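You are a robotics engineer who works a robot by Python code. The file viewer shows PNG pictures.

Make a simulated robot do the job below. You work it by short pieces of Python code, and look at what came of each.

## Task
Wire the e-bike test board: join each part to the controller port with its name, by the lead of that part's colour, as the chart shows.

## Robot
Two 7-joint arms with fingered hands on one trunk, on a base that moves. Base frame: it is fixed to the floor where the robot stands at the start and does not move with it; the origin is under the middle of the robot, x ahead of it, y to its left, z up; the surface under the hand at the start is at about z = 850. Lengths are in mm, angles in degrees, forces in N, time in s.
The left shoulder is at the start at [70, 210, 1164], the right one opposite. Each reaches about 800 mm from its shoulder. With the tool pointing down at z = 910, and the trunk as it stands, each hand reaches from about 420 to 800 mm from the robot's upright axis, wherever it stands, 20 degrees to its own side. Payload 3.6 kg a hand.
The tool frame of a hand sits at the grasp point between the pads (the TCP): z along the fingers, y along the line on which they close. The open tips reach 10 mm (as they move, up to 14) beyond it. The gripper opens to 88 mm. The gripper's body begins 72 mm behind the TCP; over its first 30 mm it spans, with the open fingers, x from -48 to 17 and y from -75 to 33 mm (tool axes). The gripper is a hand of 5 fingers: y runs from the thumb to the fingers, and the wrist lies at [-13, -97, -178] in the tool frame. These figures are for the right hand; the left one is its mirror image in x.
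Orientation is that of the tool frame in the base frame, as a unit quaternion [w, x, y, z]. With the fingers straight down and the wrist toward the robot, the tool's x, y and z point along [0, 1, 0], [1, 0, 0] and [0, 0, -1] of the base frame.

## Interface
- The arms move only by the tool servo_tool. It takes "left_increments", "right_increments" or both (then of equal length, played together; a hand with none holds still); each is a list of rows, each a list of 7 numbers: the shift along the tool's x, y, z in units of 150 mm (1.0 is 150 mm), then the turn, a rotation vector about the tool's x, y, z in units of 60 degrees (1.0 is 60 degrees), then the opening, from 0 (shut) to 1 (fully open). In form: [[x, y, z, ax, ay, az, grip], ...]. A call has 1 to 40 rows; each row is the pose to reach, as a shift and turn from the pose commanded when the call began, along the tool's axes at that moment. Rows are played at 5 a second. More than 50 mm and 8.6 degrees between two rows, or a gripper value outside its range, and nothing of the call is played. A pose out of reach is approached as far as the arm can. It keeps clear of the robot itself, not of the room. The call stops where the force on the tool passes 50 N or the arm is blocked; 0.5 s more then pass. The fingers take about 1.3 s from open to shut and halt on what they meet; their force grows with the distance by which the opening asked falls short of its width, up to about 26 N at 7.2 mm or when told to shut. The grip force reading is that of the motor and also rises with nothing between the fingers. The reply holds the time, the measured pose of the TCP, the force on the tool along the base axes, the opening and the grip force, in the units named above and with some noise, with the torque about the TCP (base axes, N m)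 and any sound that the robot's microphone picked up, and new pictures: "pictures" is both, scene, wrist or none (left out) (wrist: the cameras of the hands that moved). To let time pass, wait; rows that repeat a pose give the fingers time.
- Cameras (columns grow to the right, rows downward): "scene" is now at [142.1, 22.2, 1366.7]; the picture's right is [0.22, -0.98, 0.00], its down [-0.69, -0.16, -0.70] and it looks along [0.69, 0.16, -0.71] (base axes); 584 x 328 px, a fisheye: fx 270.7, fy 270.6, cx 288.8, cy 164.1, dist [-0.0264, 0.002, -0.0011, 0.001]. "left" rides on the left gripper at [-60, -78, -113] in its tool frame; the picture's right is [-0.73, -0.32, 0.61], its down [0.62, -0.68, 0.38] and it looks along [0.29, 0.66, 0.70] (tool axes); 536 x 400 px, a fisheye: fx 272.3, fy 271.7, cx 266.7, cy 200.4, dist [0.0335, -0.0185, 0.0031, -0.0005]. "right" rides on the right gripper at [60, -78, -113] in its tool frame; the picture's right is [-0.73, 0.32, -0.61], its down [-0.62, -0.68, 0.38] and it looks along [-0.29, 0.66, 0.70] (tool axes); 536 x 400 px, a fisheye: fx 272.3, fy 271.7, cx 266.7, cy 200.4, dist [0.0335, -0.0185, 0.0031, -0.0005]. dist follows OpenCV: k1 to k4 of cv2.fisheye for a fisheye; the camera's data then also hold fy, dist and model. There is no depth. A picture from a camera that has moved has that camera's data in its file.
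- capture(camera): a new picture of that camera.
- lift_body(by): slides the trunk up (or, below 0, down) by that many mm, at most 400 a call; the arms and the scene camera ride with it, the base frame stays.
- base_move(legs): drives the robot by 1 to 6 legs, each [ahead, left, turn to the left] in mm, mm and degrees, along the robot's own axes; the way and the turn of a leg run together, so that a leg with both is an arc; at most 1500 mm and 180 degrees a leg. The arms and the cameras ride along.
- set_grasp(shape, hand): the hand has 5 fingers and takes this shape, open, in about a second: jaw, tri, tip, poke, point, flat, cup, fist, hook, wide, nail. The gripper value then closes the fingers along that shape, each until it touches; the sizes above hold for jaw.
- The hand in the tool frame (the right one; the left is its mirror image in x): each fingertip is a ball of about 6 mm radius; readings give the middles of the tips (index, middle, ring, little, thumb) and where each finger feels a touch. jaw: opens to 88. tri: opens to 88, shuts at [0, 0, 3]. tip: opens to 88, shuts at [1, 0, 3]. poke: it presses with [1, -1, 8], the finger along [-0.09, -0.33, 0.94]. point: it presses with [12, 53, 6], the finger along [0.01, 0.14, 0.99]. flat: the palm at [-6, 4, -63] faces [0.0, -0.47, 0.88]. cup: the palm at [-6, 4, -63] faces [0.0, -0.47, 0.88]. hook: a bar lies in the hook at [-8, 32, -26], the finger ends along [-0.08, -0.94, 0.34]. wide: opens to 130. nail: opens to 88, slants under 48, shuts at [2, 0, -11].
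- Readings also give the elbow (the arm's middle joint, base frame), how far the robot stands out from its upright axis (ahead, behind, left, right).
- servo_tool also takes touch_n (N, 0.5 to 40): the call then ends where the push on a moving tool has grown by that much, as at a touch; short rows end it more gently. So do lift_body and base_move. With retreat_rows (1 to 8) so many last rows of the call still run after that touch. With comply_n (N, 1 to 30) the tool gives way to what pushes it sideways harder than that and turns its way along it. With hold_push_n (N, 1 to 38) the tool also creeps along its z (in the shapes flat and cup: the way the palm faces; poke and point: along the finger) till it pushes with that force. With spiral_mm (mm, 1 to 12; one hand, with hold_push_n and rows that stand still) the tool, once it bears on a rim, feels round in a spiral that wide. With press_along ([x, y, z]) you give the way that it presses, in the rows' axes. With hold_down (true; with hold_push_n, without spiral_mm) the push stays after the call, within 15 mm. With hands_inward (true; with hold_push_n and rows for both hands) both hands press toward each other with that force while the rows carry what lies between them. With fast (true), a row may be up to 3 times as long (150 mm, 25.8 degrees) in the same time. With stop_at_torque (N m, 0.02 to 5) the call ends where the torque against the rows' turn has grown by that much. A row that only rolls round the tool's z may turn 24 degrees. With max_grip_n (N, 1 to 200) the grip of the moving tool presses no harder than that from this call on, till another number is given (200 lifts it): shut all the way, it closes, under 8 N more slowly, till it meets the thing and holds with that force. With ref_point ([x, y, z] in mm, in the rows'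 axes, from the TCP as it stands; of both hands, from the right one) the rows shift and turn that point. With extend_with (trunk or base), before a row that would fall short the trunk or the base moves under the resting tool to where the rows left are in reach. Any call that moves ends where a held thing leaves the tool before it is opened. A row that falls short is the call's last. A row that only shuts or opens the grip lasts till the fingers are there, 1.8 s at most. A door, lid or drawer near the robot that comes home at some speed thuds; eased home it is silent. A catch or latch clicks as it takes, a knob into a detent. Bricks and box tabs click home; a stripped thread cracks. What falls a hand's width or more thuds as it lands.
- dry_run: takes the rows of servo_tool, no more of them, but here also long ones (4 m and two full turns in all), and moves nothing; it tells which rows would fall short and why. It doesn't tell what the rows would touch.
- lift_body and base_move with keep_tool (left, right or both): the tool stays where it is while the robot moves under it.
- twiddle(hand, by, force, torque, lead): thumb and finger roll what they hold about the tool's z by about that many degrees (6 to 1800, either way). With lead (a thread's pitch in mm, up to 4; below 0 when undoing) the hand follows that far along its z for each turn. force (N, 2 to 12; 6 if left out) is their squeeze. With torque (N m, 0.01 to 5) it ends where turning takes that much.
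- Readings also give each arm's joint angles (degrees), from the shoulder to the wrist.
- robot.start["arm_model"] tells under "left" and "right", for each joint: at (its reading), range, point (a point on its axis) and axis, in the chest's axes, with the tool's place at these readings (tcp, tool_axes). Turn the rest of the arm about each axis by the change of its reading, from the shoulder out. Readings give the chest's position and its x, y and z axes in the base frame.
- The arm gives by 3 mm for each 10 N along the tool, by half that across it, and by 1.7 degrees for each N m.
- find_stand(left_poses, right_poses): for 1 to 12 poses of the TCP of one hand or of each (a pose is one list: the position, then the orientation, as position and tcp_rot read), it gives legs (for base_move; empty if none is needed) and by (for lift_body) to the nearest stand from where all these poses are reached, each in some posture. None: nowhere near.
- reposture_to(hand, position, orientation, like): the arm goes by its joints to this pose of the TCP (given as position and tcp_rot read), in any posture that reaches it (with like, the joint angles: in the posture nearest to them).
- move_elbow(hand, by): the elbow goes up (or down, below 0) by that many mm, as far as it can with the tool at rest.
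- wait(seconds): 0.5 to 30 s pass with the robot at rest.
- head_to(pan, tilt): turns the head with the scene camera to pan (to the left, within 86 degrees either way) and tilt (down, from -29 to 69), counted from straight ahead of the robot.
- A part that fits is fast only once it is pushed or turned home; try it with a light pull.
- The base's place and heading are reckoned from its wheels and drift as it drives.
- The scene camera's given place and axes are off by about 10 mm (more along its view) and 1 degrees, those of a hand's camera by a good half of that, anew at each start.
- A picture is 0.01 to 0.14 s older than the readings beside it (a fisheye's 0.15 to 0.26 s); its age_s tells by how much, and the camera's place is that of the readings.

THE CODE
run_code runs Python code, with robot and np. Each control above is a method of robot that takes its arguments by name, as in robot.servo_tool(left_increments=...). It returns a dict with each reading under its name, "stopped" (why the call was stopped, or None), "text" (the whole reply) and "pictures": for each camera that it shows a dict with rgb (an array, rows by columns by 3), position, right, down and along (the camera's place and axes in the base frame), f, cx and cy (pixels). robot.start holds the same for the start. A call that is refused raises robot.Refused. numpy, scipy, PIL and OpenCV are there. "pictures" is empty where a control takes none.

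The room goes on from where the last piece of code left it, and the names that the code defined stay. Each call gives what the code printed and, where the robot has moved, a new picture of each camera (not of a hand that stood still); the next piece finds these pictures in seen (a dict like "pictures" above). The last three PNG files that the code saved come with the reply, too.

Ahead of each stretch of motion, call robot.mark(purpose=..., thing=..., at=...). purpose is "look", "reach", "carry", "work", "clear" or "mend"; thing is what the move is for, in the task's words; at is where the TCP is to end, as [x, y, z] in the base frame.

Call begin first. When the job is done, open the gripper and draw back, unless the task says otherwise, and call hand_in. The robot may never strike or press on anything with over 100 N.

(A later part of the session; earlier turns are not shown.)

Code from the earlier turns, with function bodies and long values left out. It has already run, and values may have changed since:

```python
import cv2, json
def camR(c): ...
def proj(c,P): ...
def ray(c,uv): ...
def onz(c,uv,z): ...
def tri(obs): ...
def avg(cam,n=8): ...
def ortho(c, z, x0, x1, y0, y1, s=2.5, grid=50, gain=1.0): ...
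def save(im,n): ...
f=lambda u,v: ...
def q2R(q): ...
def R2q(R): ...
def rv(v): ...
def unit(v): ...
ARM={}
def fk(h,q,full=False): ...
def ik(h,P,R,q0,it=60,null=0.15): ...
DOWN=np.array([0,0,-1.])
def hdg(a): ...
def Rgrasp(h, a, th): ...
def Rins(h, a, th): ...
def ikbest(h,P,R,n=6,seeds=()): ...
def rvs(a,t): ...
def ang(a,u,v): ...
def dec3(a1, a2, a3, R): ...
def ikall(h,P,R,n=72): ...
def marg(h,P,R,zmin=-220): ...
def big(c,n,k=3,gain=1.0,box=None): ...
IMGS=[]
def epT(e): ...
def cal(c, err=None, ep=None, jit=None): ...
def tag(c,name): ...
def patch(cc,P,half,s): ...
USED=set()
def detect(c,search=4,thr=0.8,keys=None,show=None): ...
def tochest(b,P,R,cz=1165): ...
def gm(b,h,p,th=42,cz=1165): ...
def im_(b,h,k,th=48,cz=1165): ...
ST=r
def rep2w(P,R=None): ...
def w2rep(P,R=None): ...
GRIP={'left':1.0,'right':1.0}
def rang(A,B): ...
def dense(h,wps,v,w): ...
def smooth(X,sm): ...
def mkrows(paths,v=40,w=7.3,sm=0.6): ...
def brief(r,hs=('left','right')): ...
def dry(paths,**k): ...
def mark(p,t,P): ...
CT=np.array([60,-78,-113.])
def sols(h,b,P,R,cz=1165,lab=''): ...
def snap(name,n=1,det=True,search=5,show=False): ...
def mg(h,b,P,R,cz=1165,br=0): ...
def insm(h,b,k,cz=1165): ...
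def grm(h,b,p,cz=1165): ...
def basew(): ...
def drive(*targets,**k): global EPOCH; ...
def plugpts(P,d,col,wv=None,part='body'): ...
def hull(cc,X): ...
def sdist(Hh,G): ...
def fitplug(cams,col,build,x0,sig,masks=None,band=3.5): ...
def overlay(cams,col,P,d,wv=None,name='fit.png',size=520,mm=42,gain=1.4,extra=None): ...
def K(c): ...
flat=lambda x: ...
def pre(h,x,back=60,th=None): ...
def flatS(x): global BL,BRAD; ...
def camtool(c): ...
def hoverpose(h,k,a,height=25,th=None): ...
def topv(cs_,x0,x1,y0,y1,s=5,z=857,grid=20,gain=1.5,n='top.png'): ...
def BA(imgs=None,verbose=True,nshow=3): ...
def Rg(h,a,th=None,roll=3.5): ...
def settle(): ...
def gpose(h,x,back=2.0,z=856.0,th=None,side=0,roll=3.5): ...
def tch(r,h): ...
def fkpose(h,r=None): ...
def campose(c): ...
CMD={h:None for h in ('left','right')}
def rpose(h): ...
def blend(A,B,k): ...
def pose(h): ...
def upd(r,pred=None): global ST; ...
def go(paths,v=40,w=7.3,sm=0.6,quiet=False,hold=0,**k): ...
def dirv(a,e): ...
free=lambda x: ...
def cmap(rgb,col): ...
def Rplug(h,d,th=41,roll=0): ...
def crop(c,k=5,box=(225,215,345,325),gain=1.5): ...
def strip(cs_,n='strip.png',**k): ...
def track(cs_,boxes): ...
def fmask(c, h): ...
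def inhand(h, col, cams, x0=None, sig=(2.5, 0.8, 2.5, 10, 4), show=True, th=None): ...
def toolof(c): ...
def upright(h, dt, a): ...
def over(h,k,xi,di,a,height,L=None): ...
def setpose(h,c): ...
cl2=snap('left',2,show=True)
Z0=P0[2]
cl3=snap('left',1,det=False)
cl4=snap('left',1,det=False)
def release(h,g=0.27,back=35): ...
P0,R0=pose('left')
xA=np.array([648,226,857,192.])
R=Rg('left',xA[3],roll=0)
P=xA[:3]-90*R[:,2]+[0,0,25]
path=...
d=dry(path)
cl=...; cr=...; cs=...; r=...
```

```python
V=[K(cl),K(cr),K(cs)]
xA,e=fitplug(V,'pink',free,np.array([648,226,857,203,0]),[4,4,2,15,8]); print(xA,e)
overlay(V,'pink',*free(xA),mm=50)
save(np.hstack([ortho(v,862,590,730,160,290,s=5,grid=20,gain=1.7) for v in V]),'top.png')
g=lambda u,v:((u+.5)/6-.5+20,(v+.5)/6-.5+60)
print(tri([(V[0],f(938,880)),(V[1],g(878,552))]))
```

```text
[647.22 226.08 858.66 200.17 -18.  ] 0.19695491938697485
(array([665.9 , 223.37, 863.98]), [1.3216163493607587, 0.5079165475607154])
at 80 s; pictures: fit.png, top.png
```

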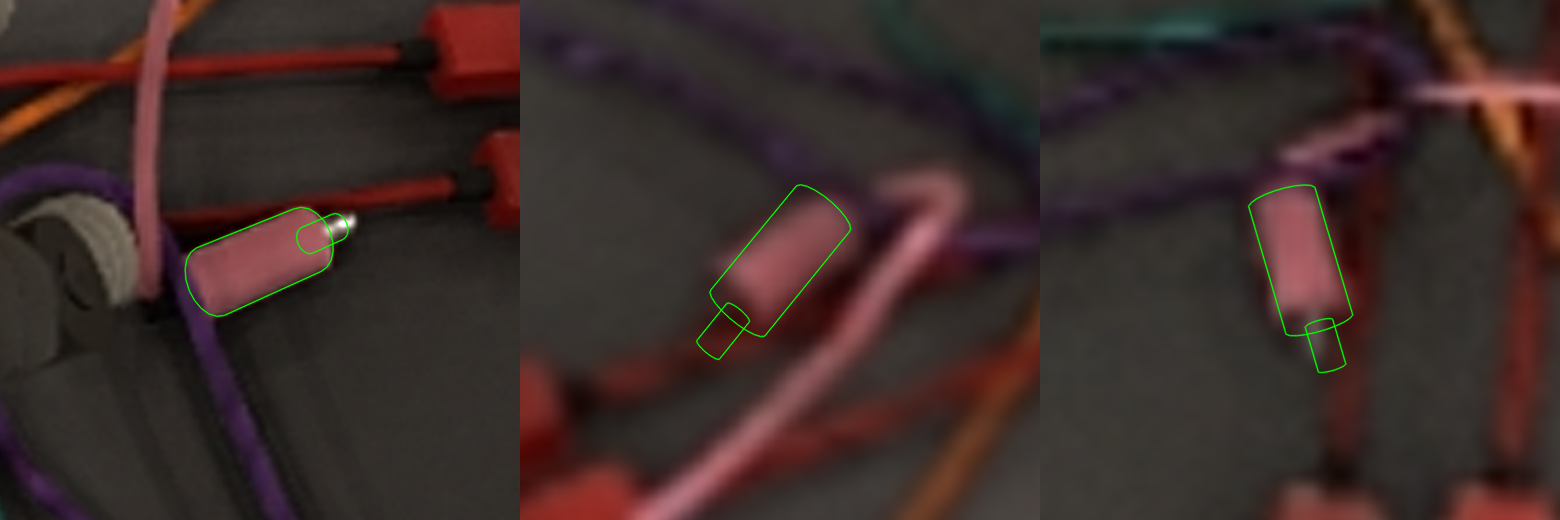

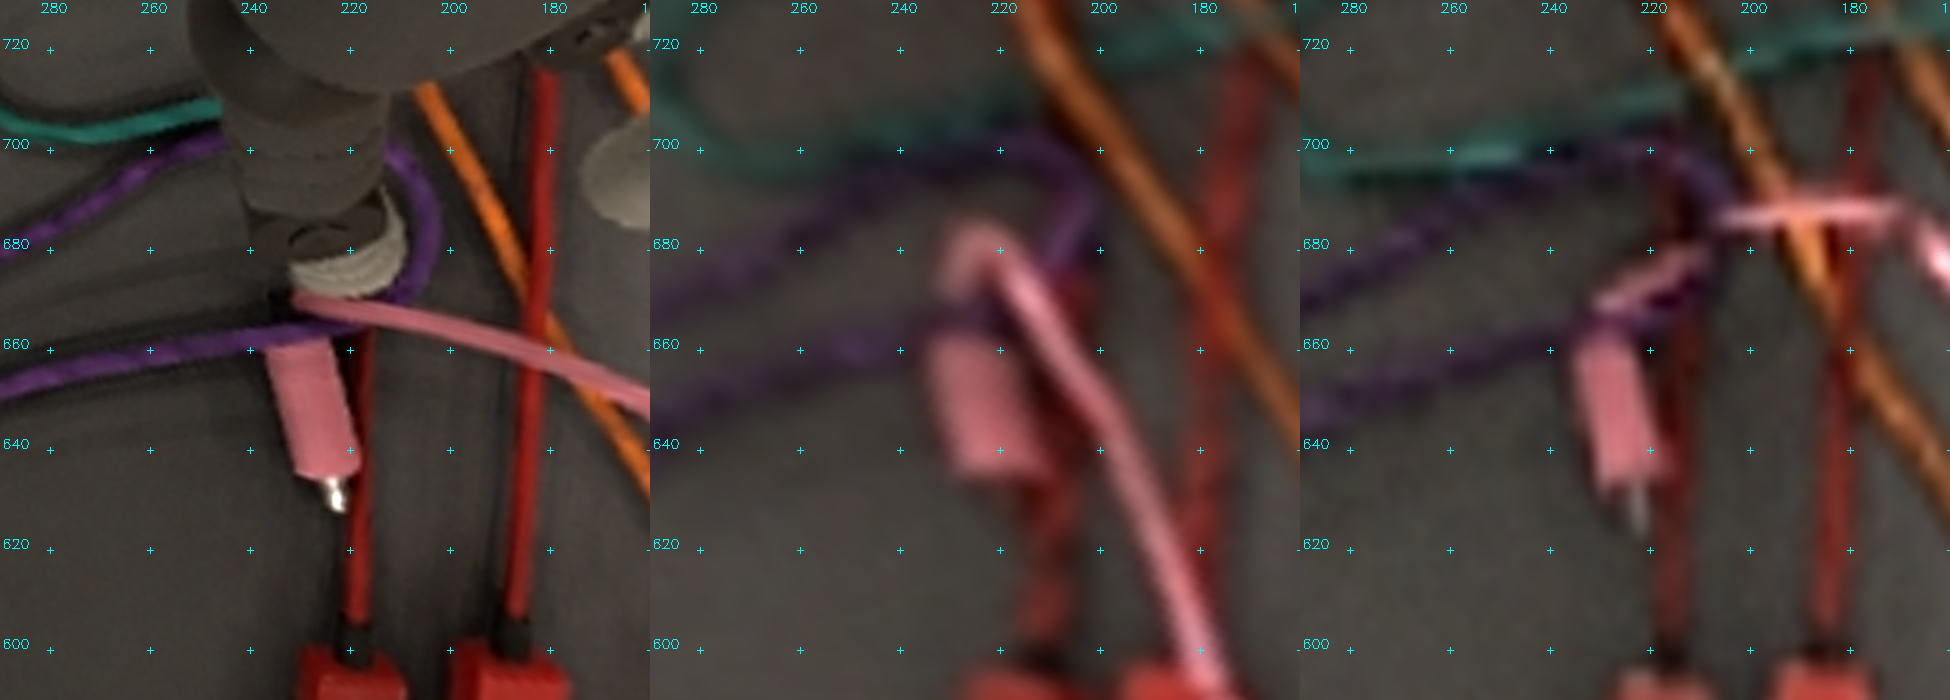

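```python
from scipy.ndimage import map_coordinates
def scan(V,col,uv,zs=(850,1000),i0=0):
    z=np.arange(zs[0],zs[1],0.5); d=ray(V[i0],uv)[0]; X=V[i0]['position']+np.outer((z-V[i0]['position'][2])/d[2],d); s=np.ones(len(z))
    for i,v in enumerate(V):
        if i==i0: continue
        m=cv2.GaussianBlur(cmap(v['rgb'],col),(0,0),0.7); q=proj(v,X); s*=map_coordinates(m,[q[:,1],q[:,0]],order=1)+0.003
    j=s.argmax(); return X[j],s[j]
for uv in ((923,895),(923,850),(925,790),(932,735),(948,680),(975,625),(1020,585),(1080,558),(1140,551),(1200,575),(1190,620),(1130,610),(1103,530),(1102,430),(1150,340),(1230,303)):
    X,s=scan(V,'pink',f(*uv)); print(uv,X,'%.4f'%s)
```

```text
(923, 895) [666.76 222.18 850.  ] 0.0130
(923, 850) [669.   217.22 871.  ] 0.0156
(925, 790) [667.64 204.82 883.  ] 0.0132
(932, 735) [664.69 193.54 893.  ] 0.0155
(948, 680) [658.31 180.85 900.5 ] 0.0219
(975, 625) [649.61 170.58 911.  ] 0.0177
(1020, 585) [634.77 162.14 917.  ] 0.0152
(1080, 558) [607.57 146.06 910.5 ] 0.0153
(1140, 551) [583.76 142.94 909.  ] 0.0193
(1200, 575) [548.91 137.55 890.  ] 0.0175
(1190, 620) [540.54 135.08 862.5 ] 0.0163
(1130, 610) [571.16 135.14 871.5 ] 0.0208
(1103, 530) [577.23 109.54 888.5 ] 0.0235
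(1102, 430) [579.72  92.06 921.5 ] 0.0210
(1150, 340) [560.01  75.7  950.5 ] 0.0184
(1230, 303) [521.39  65.17 963.5 ] 0.0170
at 80 s; pictures: none, as the robot has not moved
```

```python
def chartgap(h,P,R):
    W=P+R@ARM[h]['wt']; xc=838+(W[1]+30)*0.025+(W[2]-886)*0.058
    return xc-W[0]-48 if -60<W[1]<530 else 999
print(chartgap('left',*pose('left')))
PCa=np.array([667.3,202.5,885.]); RCa=Rgrasp('left',259,20)
P=PCa-RCa@[0,-0.8,2.5]
path={'left':[(P-RCa[:,2]*60+[0,0,15],RCa,0.25),(P-RCa[:,2]*28,RCa,0.25)]}
d=dry(path)
if 'every row' in d['text']:
    mark('mend','pink lead, cord near the trapped plug',P); r=go(path); settle()
    cl=snap('left',2,show=True); cr=snap('right',2); cs=snap('scene'); BA(verbose=False); V=[K(cl),K(cr),K(cs)]
    overlay(V,None,PCa,None,mm=50,extra=[PCa,[669,217.2,871],[664.7,193.5,893]])
```

```text
2.4073878808436575
14 rows: every row is in reach
left fingertips at the last pose, as now bent (base frame): [[685.0, 204.0, 910.0], [669.0, 229.0, 948.0], [669.0, 245.0, 949.0], [670.0, 255.0, 952.0], [649.0, 212.0, 911.0]]
t 83.0 stopped: None | base [175.3, 196.6, -9.8] chest z 1226.8
  >> left joints allow a turn about the tool's z of [360.0, -140.0]
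  left [670.42 212.7  913.7 ] F [-0.6, -0.6, 0.1] w 22.8 gf 0.1 q [  74   51 -101  120   30  -51   97]
at 84 s; pictures: scene, left, fit.png
```

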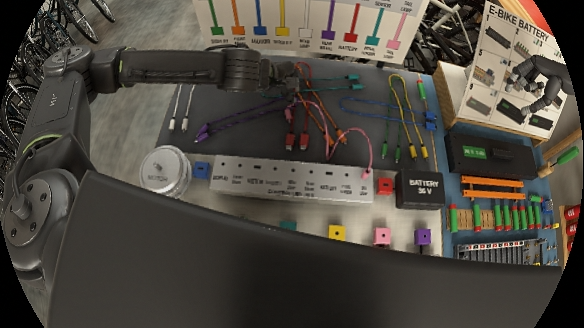

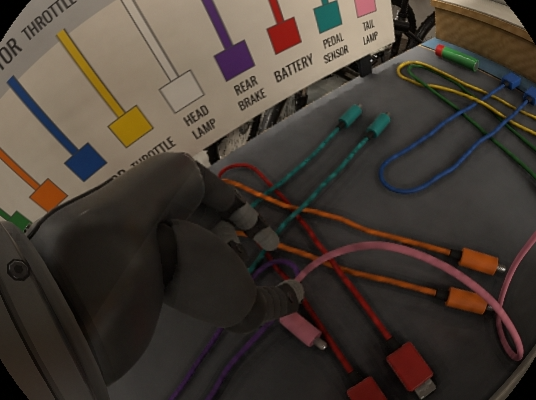

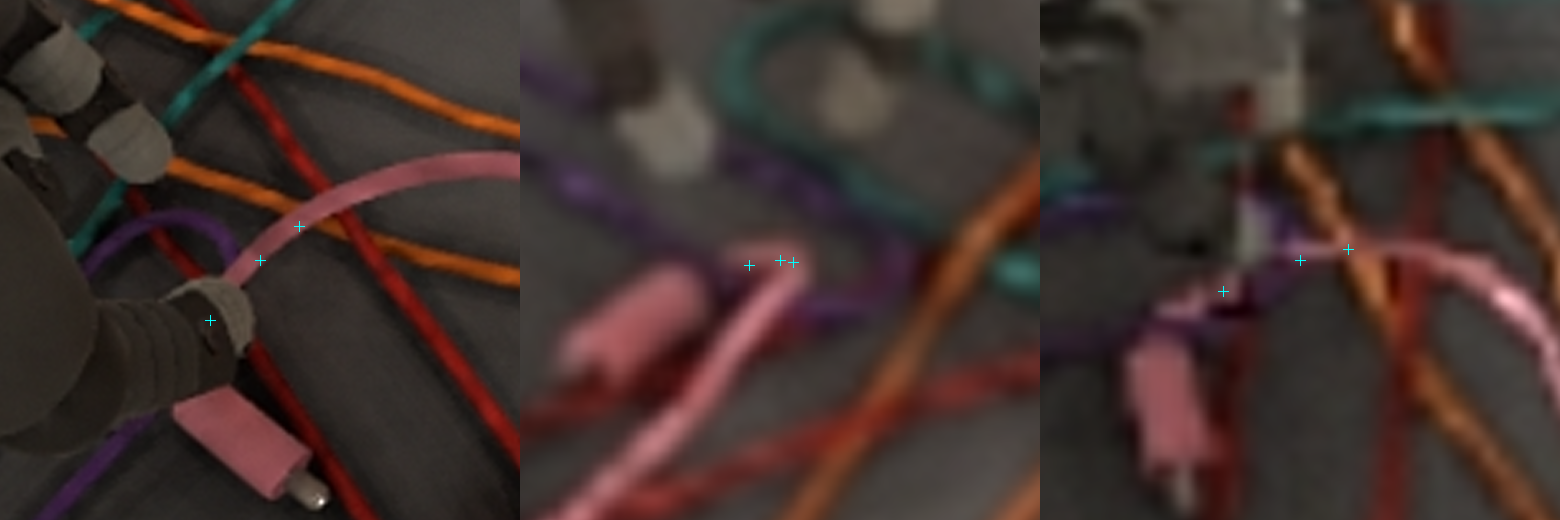

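```python
old=[c for c in IMGS if c['name']=='left'][-1]
V=[K(cl),K(old),K(cr),K(cs)]
m=cmap(cl['rgb'],'pink'); pts=[]
for u in (303,307,312,318):
    col=m[245:283,u]; w_=np.clip(col-0.5*col.max(),0,None); v_=245+(w_*np.arange(len(col))).sum()/w_.sum()
    X,s=scan(V,'pink',(u,v_),zs=(865,920)); pts.append(X); print(u,round(v_,1),X,s)
PCa=pts[1]; setpose('left',cl)
P=PCa-RCa@[-0.5,-0.8,2.6]
r=go({'left':[(P,RCa,0.2)]},v=12,quiet=True)
r=upd(robot.servo_tool(left_increments=[[0,0,0,0,0,0,0.0]],max_grip_n=6)); GRIP['left']=0; tch(r,'left'); r=settle(); tch(r,'left')
cl=snap('left',1,det=False); cr=snap('right',1,det=False); overlay([K(cl),K(cr)],None,PCa,None,mm=50,gain=1.9)
```

```text
303 273.7 [668.84 203.69 884.  ] 0.0012652953228350892
307 269.2 [668.18 200.19 887.5 ] 0.0022731584007064584
312 264.8 [666.97 196.43 891.  ] 0.0016855779850144638
318 260.8 [664.33 192.73 896.5 ] 0.001449499023018876
   w 0.0 gf 5.9 tips [-1.0, 5.4, 3.5] [-0.3, -4.0, 4.3] touch None
   w 0.0 gf 5.7 tips [-3.5, 4.5, 4.2] [-0.7, -5.6, 4.1] touch None
at 87 s; pictures: scene, left, fit.png
```

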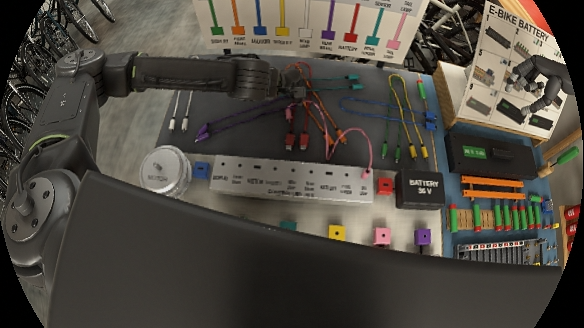

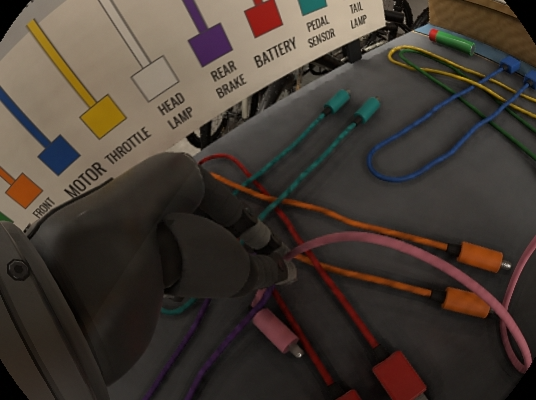

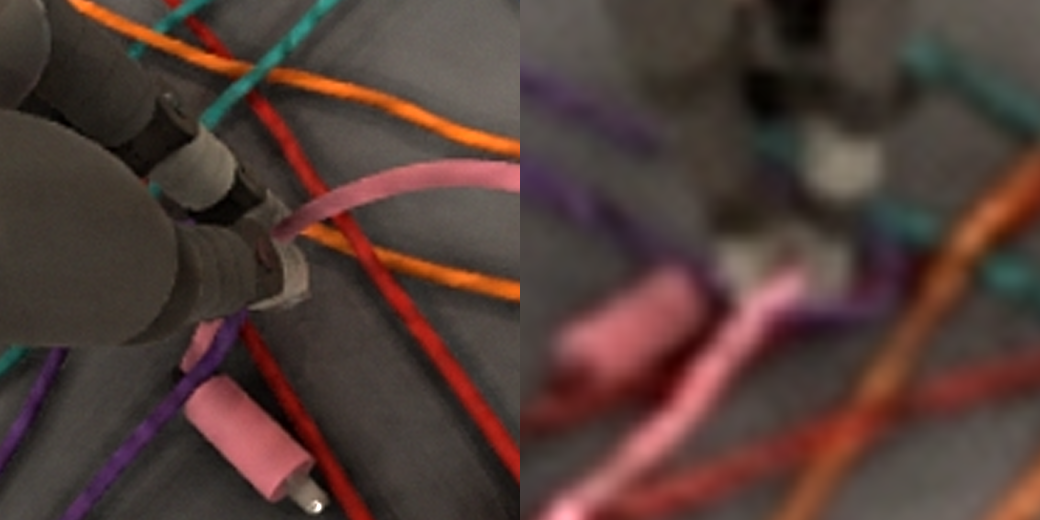

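```python
P0,R0=pose('left'); mark('mend','pink lead, draw the trapped plug out',P0+[8,0,15])
r=go({'left':[(P0+[8,0,15],R0,0)]},v=7,sm=0.4); tch(r,'left')
cl=snap('left',1,det=False); cr=snap('right',1,det=False); overlay([K(cl),K(cr)],None,PCa,None,mm=60,gain=1.9,size=750)
```

```text
t 88.2 stopped: None | base [175.3, 196.6, -9.8] chest z 1226.8
  >> left joints allow a turn about the tool's z of [360.0, -150.0]
  left [678.29 200.28 903.99] F [0.3, 0.4, -0.5] w 0.0 gf 6.0 q [  73   48 -100  116   30  -51   96]
   w 0.0 gf 6.0 tips [-3.5, 4.5, 4.2] [-0.7, -5.6, 4.1] touch None
at 88 s; pictures: scene, left, fit.png
```

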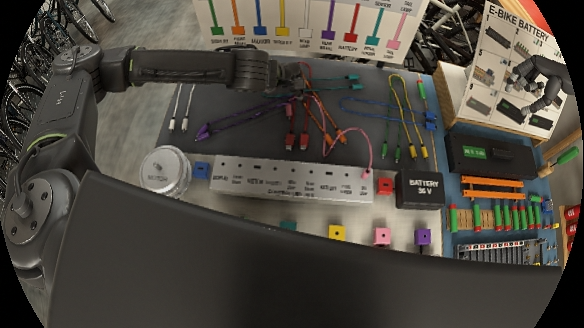

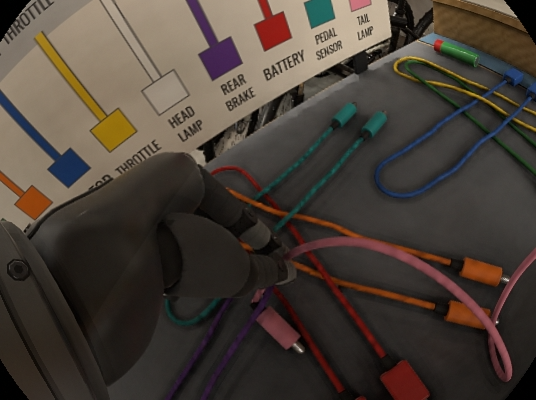

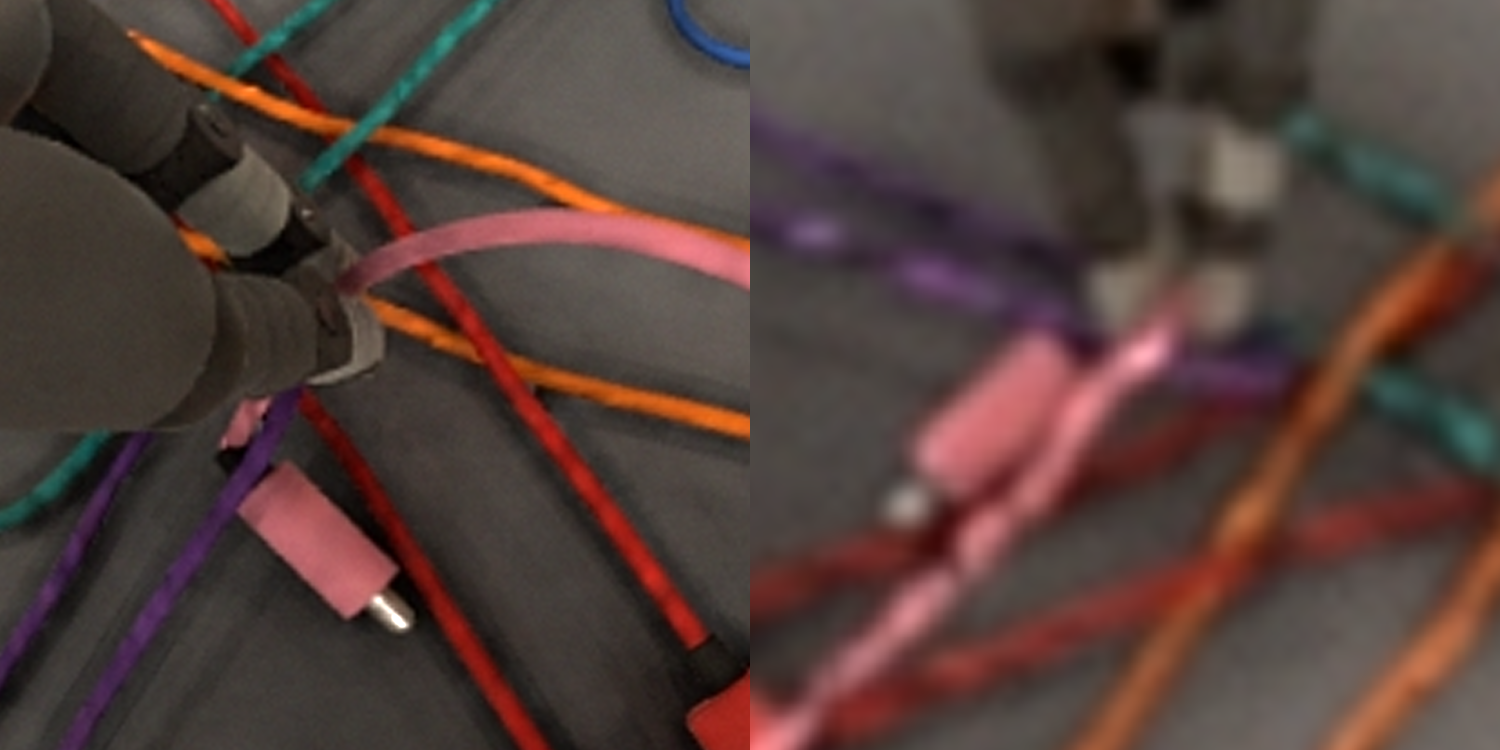

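```python
P0,R0=pose('left')
ax=np.cross(hdg(194),DOWN); R1=rv(ax*np.radians(62))@R0
P1=np.array([700,195,945.]); P2=P1+[35,0,5]
print(P1+R1@ARM['left']['wt'],P1+R1@(CT*[-1,1,1]),P1+R1@R0.T@(np.array([655,226,873.])-P0))
path={'left':[(P1,R1,0),(P2,R1,0)]}
d=dry(path,v=20,w=5.5)
if 'every row' in d['text']:
    mark('mend','pink lead, free the plug from the purple cord',P2); r=go(path,v=20,w=5.5); settle()
    cl=snap('left',1); cr=snap('right',2); cs=snap('scene'); big(cl,'left.png',gain=1.3); big(cr,'right.png',k=6,gain=1.4,box=(20,40,280,280))
```

```text
[508.49 256.32 971.68] [551.82 174.8  935.67] [711.68 229.44 915.99]
16 rows: every row is in reach
left fingertips at the last pose, as now bent (base frame): [[737.0, 187.0, 950.0], [693.0, 205.0, 977.0], [691.0, 219.0, 981.0], [690.0, 229.0, 986.0], [732.0, 192.0, 943.0]]
t 92.0 stopped: None | base [175.3, 196.6, -9.8] chest z 1224.5
  >> left joints allow a turn about the tool's z of [110.0, -80.0]
  left [734.68 195.31 950.03] F [0.8, -0.3, 1.0] w 0.0 gf 6.4 q [ 46  41 -87 112 -47 -70  91]
at 93 s; pictures: scene, left, left.png, right.png
```

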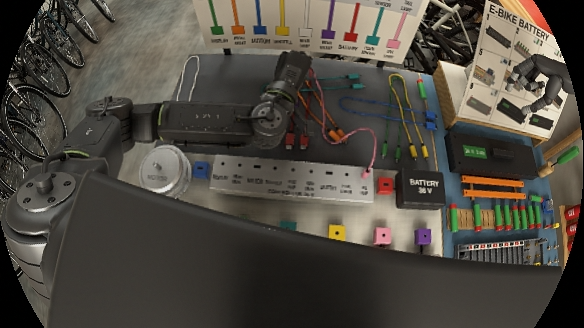

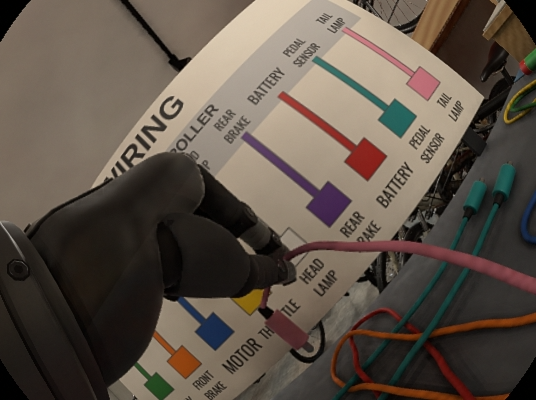

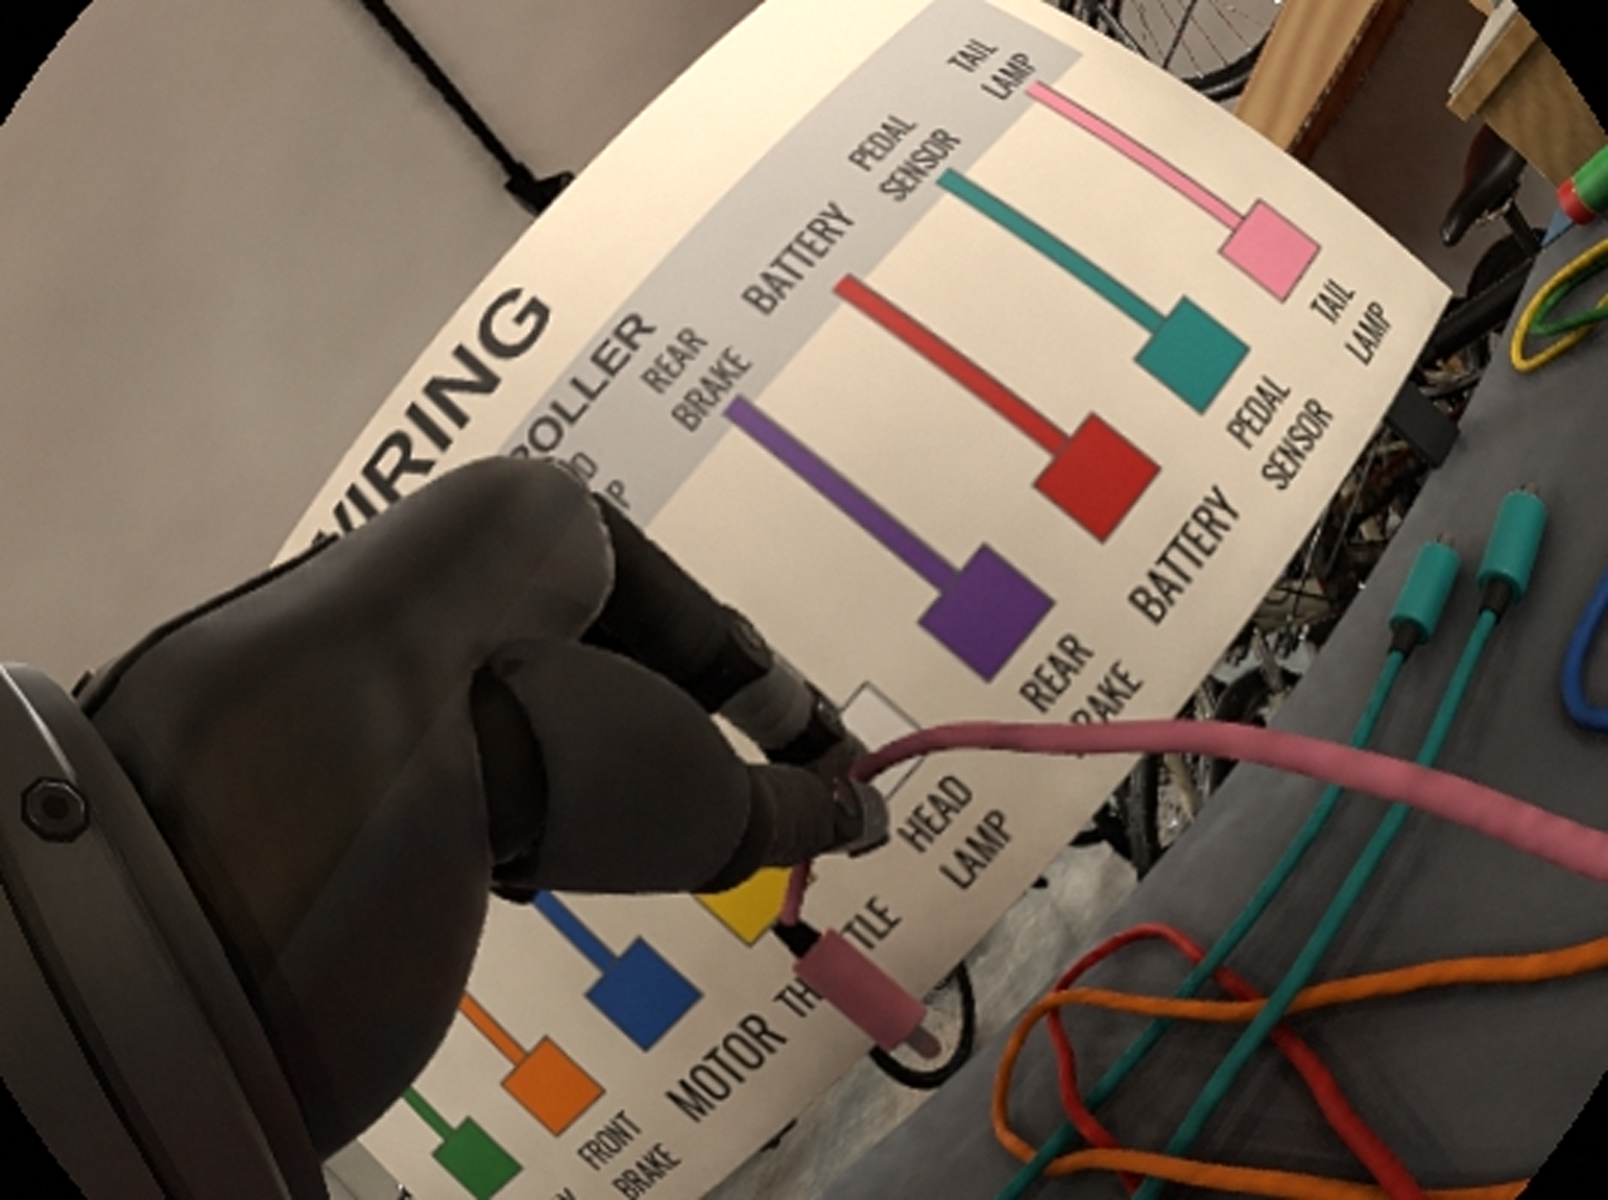

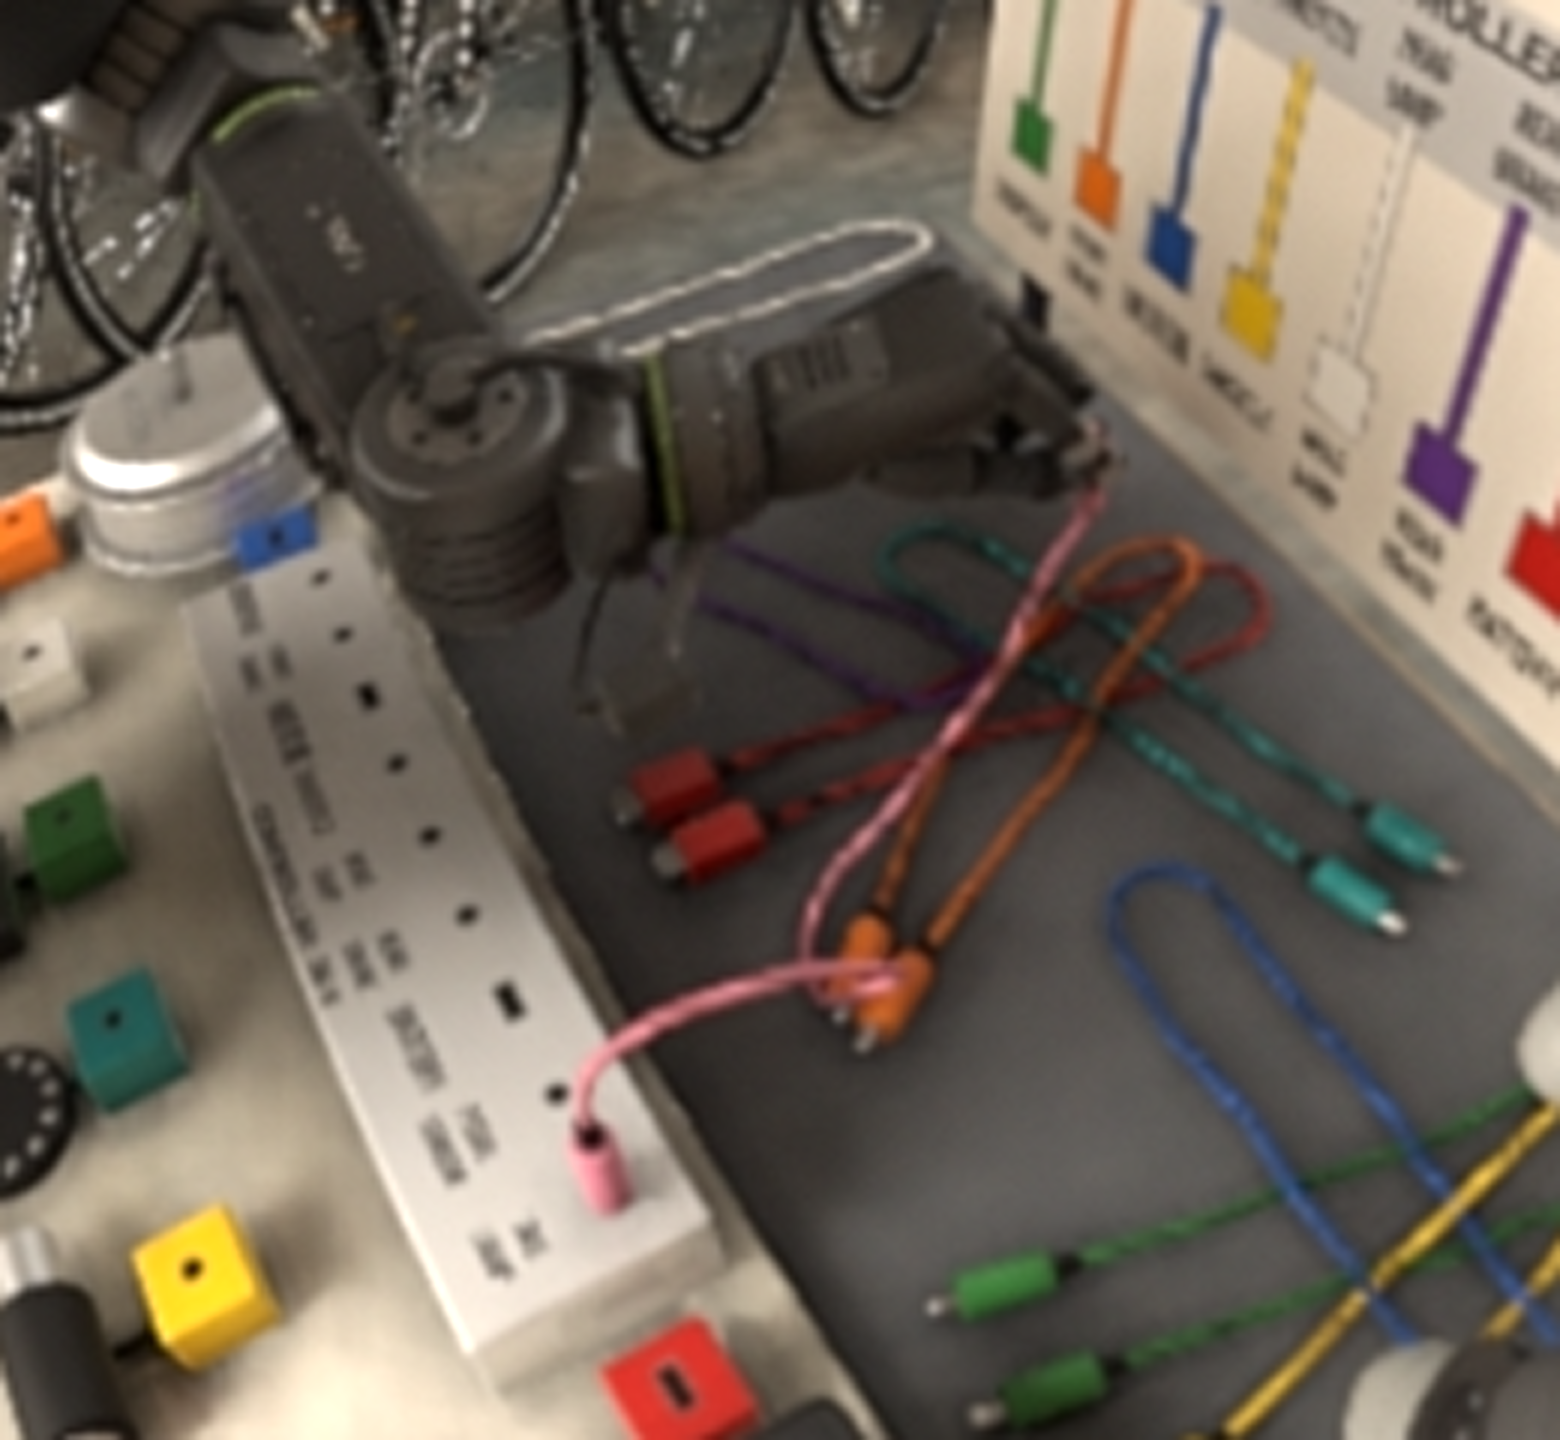

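```python
Pg=PCa-RCa@[-0.5,-0.8,2.6]; ct=RCa.T@(np.array([647,226.5,857])-Pg); dt_=RCa.T@hdg(194)
Pt,Rt=toolof(cl); c0=Pt+Rt@ct; d0=Rt@dt_; a0=np.degrees(np.arctan2(d0[1],d0[0])); e0=np.degrees(np.arcsin(d0[2]))
x,e=fitplug([K(cl)],'pink',free,np.r_[c0,a0,e0],[2,2,2,15,8]); print(c0,a0,e0,x,e)
ct=Rt.T@(x[:3]-Pt); dt_=Rt.T@dirv(x[3],x[4]); print(ct,dt_)
# lay: plug level, heading 258, pinch 16 mm above the plug's axis
u=unit(-ct-(-ct@dt_)*dt_); A=np.array([dt_,u,np.cross(dt_,u)]).T; Lp=np.linalg.norm(-ct-(-ct@dt_)*dt_); el=np.arcsin(15/Lp)
dw=hdg(255); uw=hdg(255+90)*np.cos(el)-DOWN*np.sin(el); RL=np.array([dw,uw,np.cross(dw,uw)]).T@A.T
PLy=np.array([578,290,858.5])-RL@ct; print(PLy,RL[:,2],PLy+RL@ARM['left']['wt'],PLy+RL@(CT*[-1,1,1]))
P0,R0=pose('left')
path={'left':[(PLy+[25,-10,70],blend((P0,R0),(PLy,RL),.85)[1],0),(PLy+[0,0,25],RL,0),(PLy+[0,0,2],RL,0)]}
d=dry(path,v=25,w=6)
if 'every row' in d['text']:
    mark('mend','pink lead, lay the second plug on clear mat',PLy); r=go(path,v=25,w=6); settle()
    cl=snap('left',1); cr=snap('right',2); cs=snap('scene'); big(cl,'left.png',gain=1.3); big(cr,'right.png',k=6,gain=1.4,box=(20,40,280,280))
```

```text
[746.6  230.51 921.74] -166.56341935010275 -61.986242752708165 [ 766.48  230.98  915.2  -164.13  -57.47] 0.15380875244823755
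[ 34.85 -21.69  43.66] [-0.44 -0.89  0.08]
[635.5  282.23 873.5 ] [-0.53  0.06 -0.85] [ 667.63  203.85 1057.82] [690.12 176.99 965.12]
22 rows: left hand would fall short: row 10, 11, 12, 13, 14, 15, 16, 17, 18, 19, 20, 21, 22 (row 10: the arm would meet the robot's body; short by 5.0 mm and 4.0 degrees; another posture of the arm reaches the last pose; with extend_with the robot looks for a place from which the rows are in reach)
left fingertips at the last pose, as now bent (base frame): [[636.0, 281.0, 868.0], [653.0, 278.0, 919.0], [647.0, 285.0, 931.0], [642.0, 291.0, 939.0], [628.0, 275.0, 872.0]]
at 93 s; pictures: scene
```

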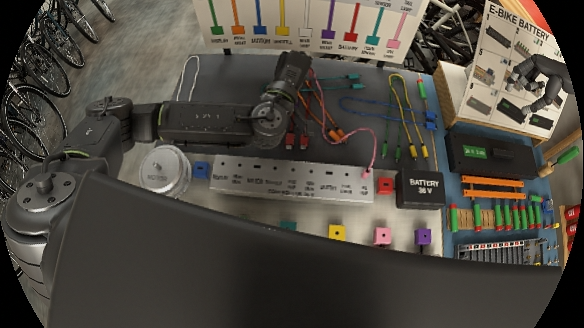

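```python
ct=RCa.T@(np.array([647,226.5,857])-Pg); dt_=RCa.T@hdg(194)
u=unit(-ct-(-ct@dt_)*dt_); A=np.array([dt_,u,np.cross(dt_,u)]).T; Lp=np.linalg.norm(-ct-(-ct@dt_)*dt_); el=np.arcsin(17/Lp)
a=222; dw=hdg(a); uw=hdg(a+90)*np.cos(el)-DOWN*np.sin(el); RL=np.array([dw,uw,np.cross(dw,uw)]).T@A.T
PLy=np.array([568,292,858.])-RL@ct; print(PLy,RL[:,2],PLy+RL@ARM['left']['wt'])
P0,R0=pose('left')
path={'left':[(PLy+[25,-10,70],blend((P0,R0),(PLy,RL),.85)[1],0),(PLy+[0,0,25],RL,0),(PLy+[0,0,2],RL,0)]}
d=dry(path,v=25,w=6)
if 'every row' in d['text']:
    mark('mend','pink lead, lay the second plug on clear mat',PLy); r=go(path,v=25,w=6); settle()
    cl=snap('left',1); cr=snap('right',2); cs=snap('scene'); big(cl,'left.png',gain=1.3); big(cr,'right.png',k=6,gain=1.4,box=(20,40,280,280))
```

```text
[606.86 271.99 875.  ] [-0.19 -0.01 -0.98] [ 546.09  254.13 1067.71]
17 rows: left hand would fall short: row 10, 11, 12, 13, 14, 15, 16, 17 (row 10: the arm would meet the robot's body; short by 9.0 mm and 5.0 degrees; another posture of the arm reaches the last pose; with extend_with the robot looks for a place from which the rows are in reach)
left fingertips at the last pose, as now bent (base frame): [[609.0, 267.0, 871.0], [609.0, 275.0, 925.0], [604.0, 287.0, 932.0], [602.0, 297.0, 936.0], [599.0, 266.0, 873.0]]
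at 93 s; pictures: scene
```

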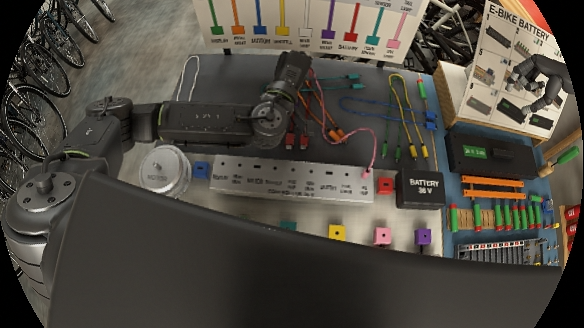

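```python
def laypose(c,a,hgt):
    el=np.arcsin(hgt/Lp); dw=hdg(a); uw=hdg(a+90)*np.cos(el)-DOWN*np.sin(el); RL=np.array([dw,uw,np.cross(dw,uw)]).T@A.T
    return np.array([c[0],c[1],858.])-RL@ct,RL
for c,a,hg in (((570,285),200,17),((570,285),200,24),((570,285),215,24),((600,45),222,17),((600,45),240,17),((595,45),205,17)):
    PLy,RL=laypose(c,a,hg); print(c,a,hg,PLy+RL@ARM['left']['wt'])
    path={'left':[(PLy+[25,-10,60],blend((P0,R0),(PLy,RL),.85)[1],0),(PLy+[0,0,25],RL,0),(PLy+[0,0,2],RL,0)]}
    rows,ab=mkrows(path,v=25,w=6); print('    ',robot.dry_run(**rows)['text'].split('\n')[0][:230])
```

```text
(570, 285) 200 17 [ 535.5   258.09 1067.71]
     left hand would fall short: row 9, 10, 11, 12, 13, 14, 15 (row 9: the arm would meet the robot's body; short by 6.0 mm and 3.0 degrees; another posture of the arm reaches the last pose; with extend_with the robot looks for a place
(570, 285) 200 24 [ 522.66  293.35 1066.76]
     left hand would fall short: row 10, 11, 12, 13, 14, 15 (row 10: the arm would meet the robot's body; short by 15.0 mm and 7.0 degrees; another posture of the arm reaches the last pose; with extend_with the robot looks for a place 
(570, 285) 215 24 [ 522.11  280.82 1066.76]
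     left hand would fall short: row 10, 11, 12, 13, 14, 15 (row 10: the arm would meet the robot's body; short by 12.0 mm and 6.0 degrees; another posture of the arm reaches the last pose; with extend_with the robot looks for a place 
(600, 45) 222 17 [ 578.09    7.13 1067.71]
     left hand would fall short: row 8, 9, 10, 11, 12, 13, 14, 15, 16, 17 (row 8: the arm would meet the robot's body; short by 3.0 mm and 1.0 degrees; another posture of the arm reaches the last pose; with extend_with the robot looks 
(600, 45) 240 17 [ 590.86    2.21 1067.71]
     left hand would fall short: row 8, 9, 10, 11, 12, 13, 14, 15, 16, 17, 18 (row 8: the arm would meet the robot's body; short by 4.0 mm and 2.0 degrees; another posture of the arm reaches the last pose; with extend_with the robot lo
(595, 45) 205 17 [ 562.97   15.19 1067.71]
     left hand would fall short: row 8, 9, 10, 11, 12, 13, 14, 15 (row 8: the arm would meet the robot's body; short by 16.0 mm and 4.0 degrees; another posture of the arm reaches the last pose; with extend_with the robot looks for a p
at 93 s; pictures: scene
```

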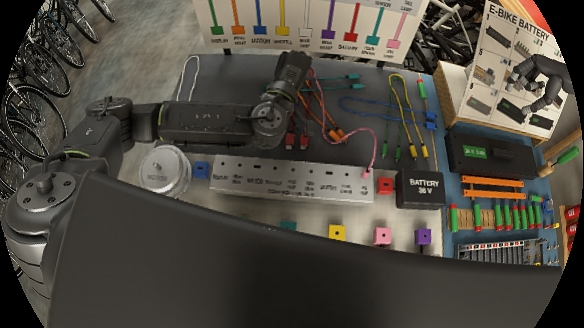

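```python
def tryp(path,**k):
    rows,ab=mkrows(path,**k); t=robot.dry_run(**rows)['text']; ok='every row' in t
    print(len(list(rows.values())[0]),'rows',t.split('\n')[0][:200]); return ok
for c,a,hg in (((580,285),200,22),((580,285),215,20),((580,285),222,17),((610,45),222,17)):
    PLy,RL=laypose(c,a,hg); print(c,a,hg,PLy+RL@ARM['left']['wt']); sols('left',basew(),PLy,RL,1225)
    tryp({'left':[(np.array([700,235,925.]),RCa,0),(PLy+[10,0,30],RL,0),(PLy+[0,0,2],RL,0)]},v=25,w=6)
```

```text
(580, 285) 200 22 [ 536.45  282.95 1067.74]
 | m 16 q [  93   40 -129  127 -145   65  -65] E [318 389  -2] | m 16 q [  93   40 -129  127   35  -65  115] E [318 389  -2]
18 rows every row is in reach
(580, 285) 215 20 [ 544.65  262.92 1068.13]
 | m 11 q [  97   33 -132  124 -135   70  -52] E [336 359  16] | m 11 q [  97   33 -132  124   45  -70  128] E [336 359  16]
19 rows every row is in reach
(580, 285) 222 17 [ 558.09  247.13 1067.71]
 | m 11 q [ 101   27 -135  120 -126   69  -48] E [348 332  33] | m 11 q [ 101   27 -135  120   54  -69  132] E [348 332  33]
21 rows every row is in reach
(610, 45) 222 17 [ 588.09    7.13 1067.71]
 | m -7 q [  75   -6 -101   72 -126   88  -69] E [359 151 -83] | m -7 q [  75   -6 -101   72   54  -88  111] E [359 151 -83]
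23 rows every row is in reach
at 93 s; pictures: scene
```

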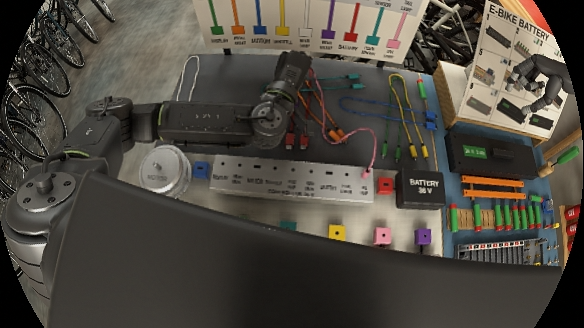

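```python
PLy,RL=laypose((574,288),215,19)
path={'left':[(np.array([700,235,925.]),RCa,0),(PLy+[10,0,30],RL,0),(PLy+[0,0,1],RL,0)]}
if tryp(path,v=25,w=6):
    mark('mend','pink lead, lay the second plug on clear mat',PLy); r=go(path,v=25,w=6); settle()
    cl=snap('left',1); cr=snap('right',2); cs=snap('scene'); big(cl,'left.png',gain=1.3); big(cr,'right.png',k=6,gain=1.4,box=(20,40,280,280))
```

```text
20 rows every row is in reach
t 97.8 stopped: None | base [175.3, 196.6, -9.8] chest z 1222.0
  >> left joints allow a turn about the tool's z of [70.0, -90.0]
  left [609.54 263.61 877.79] F [0.5, -0.3, 0.4] w 0.0 gf 6.2 q [  88   40 -120  125   43  -78  120]
at 98 s; pictures: scene, left, left.png, right.png
```

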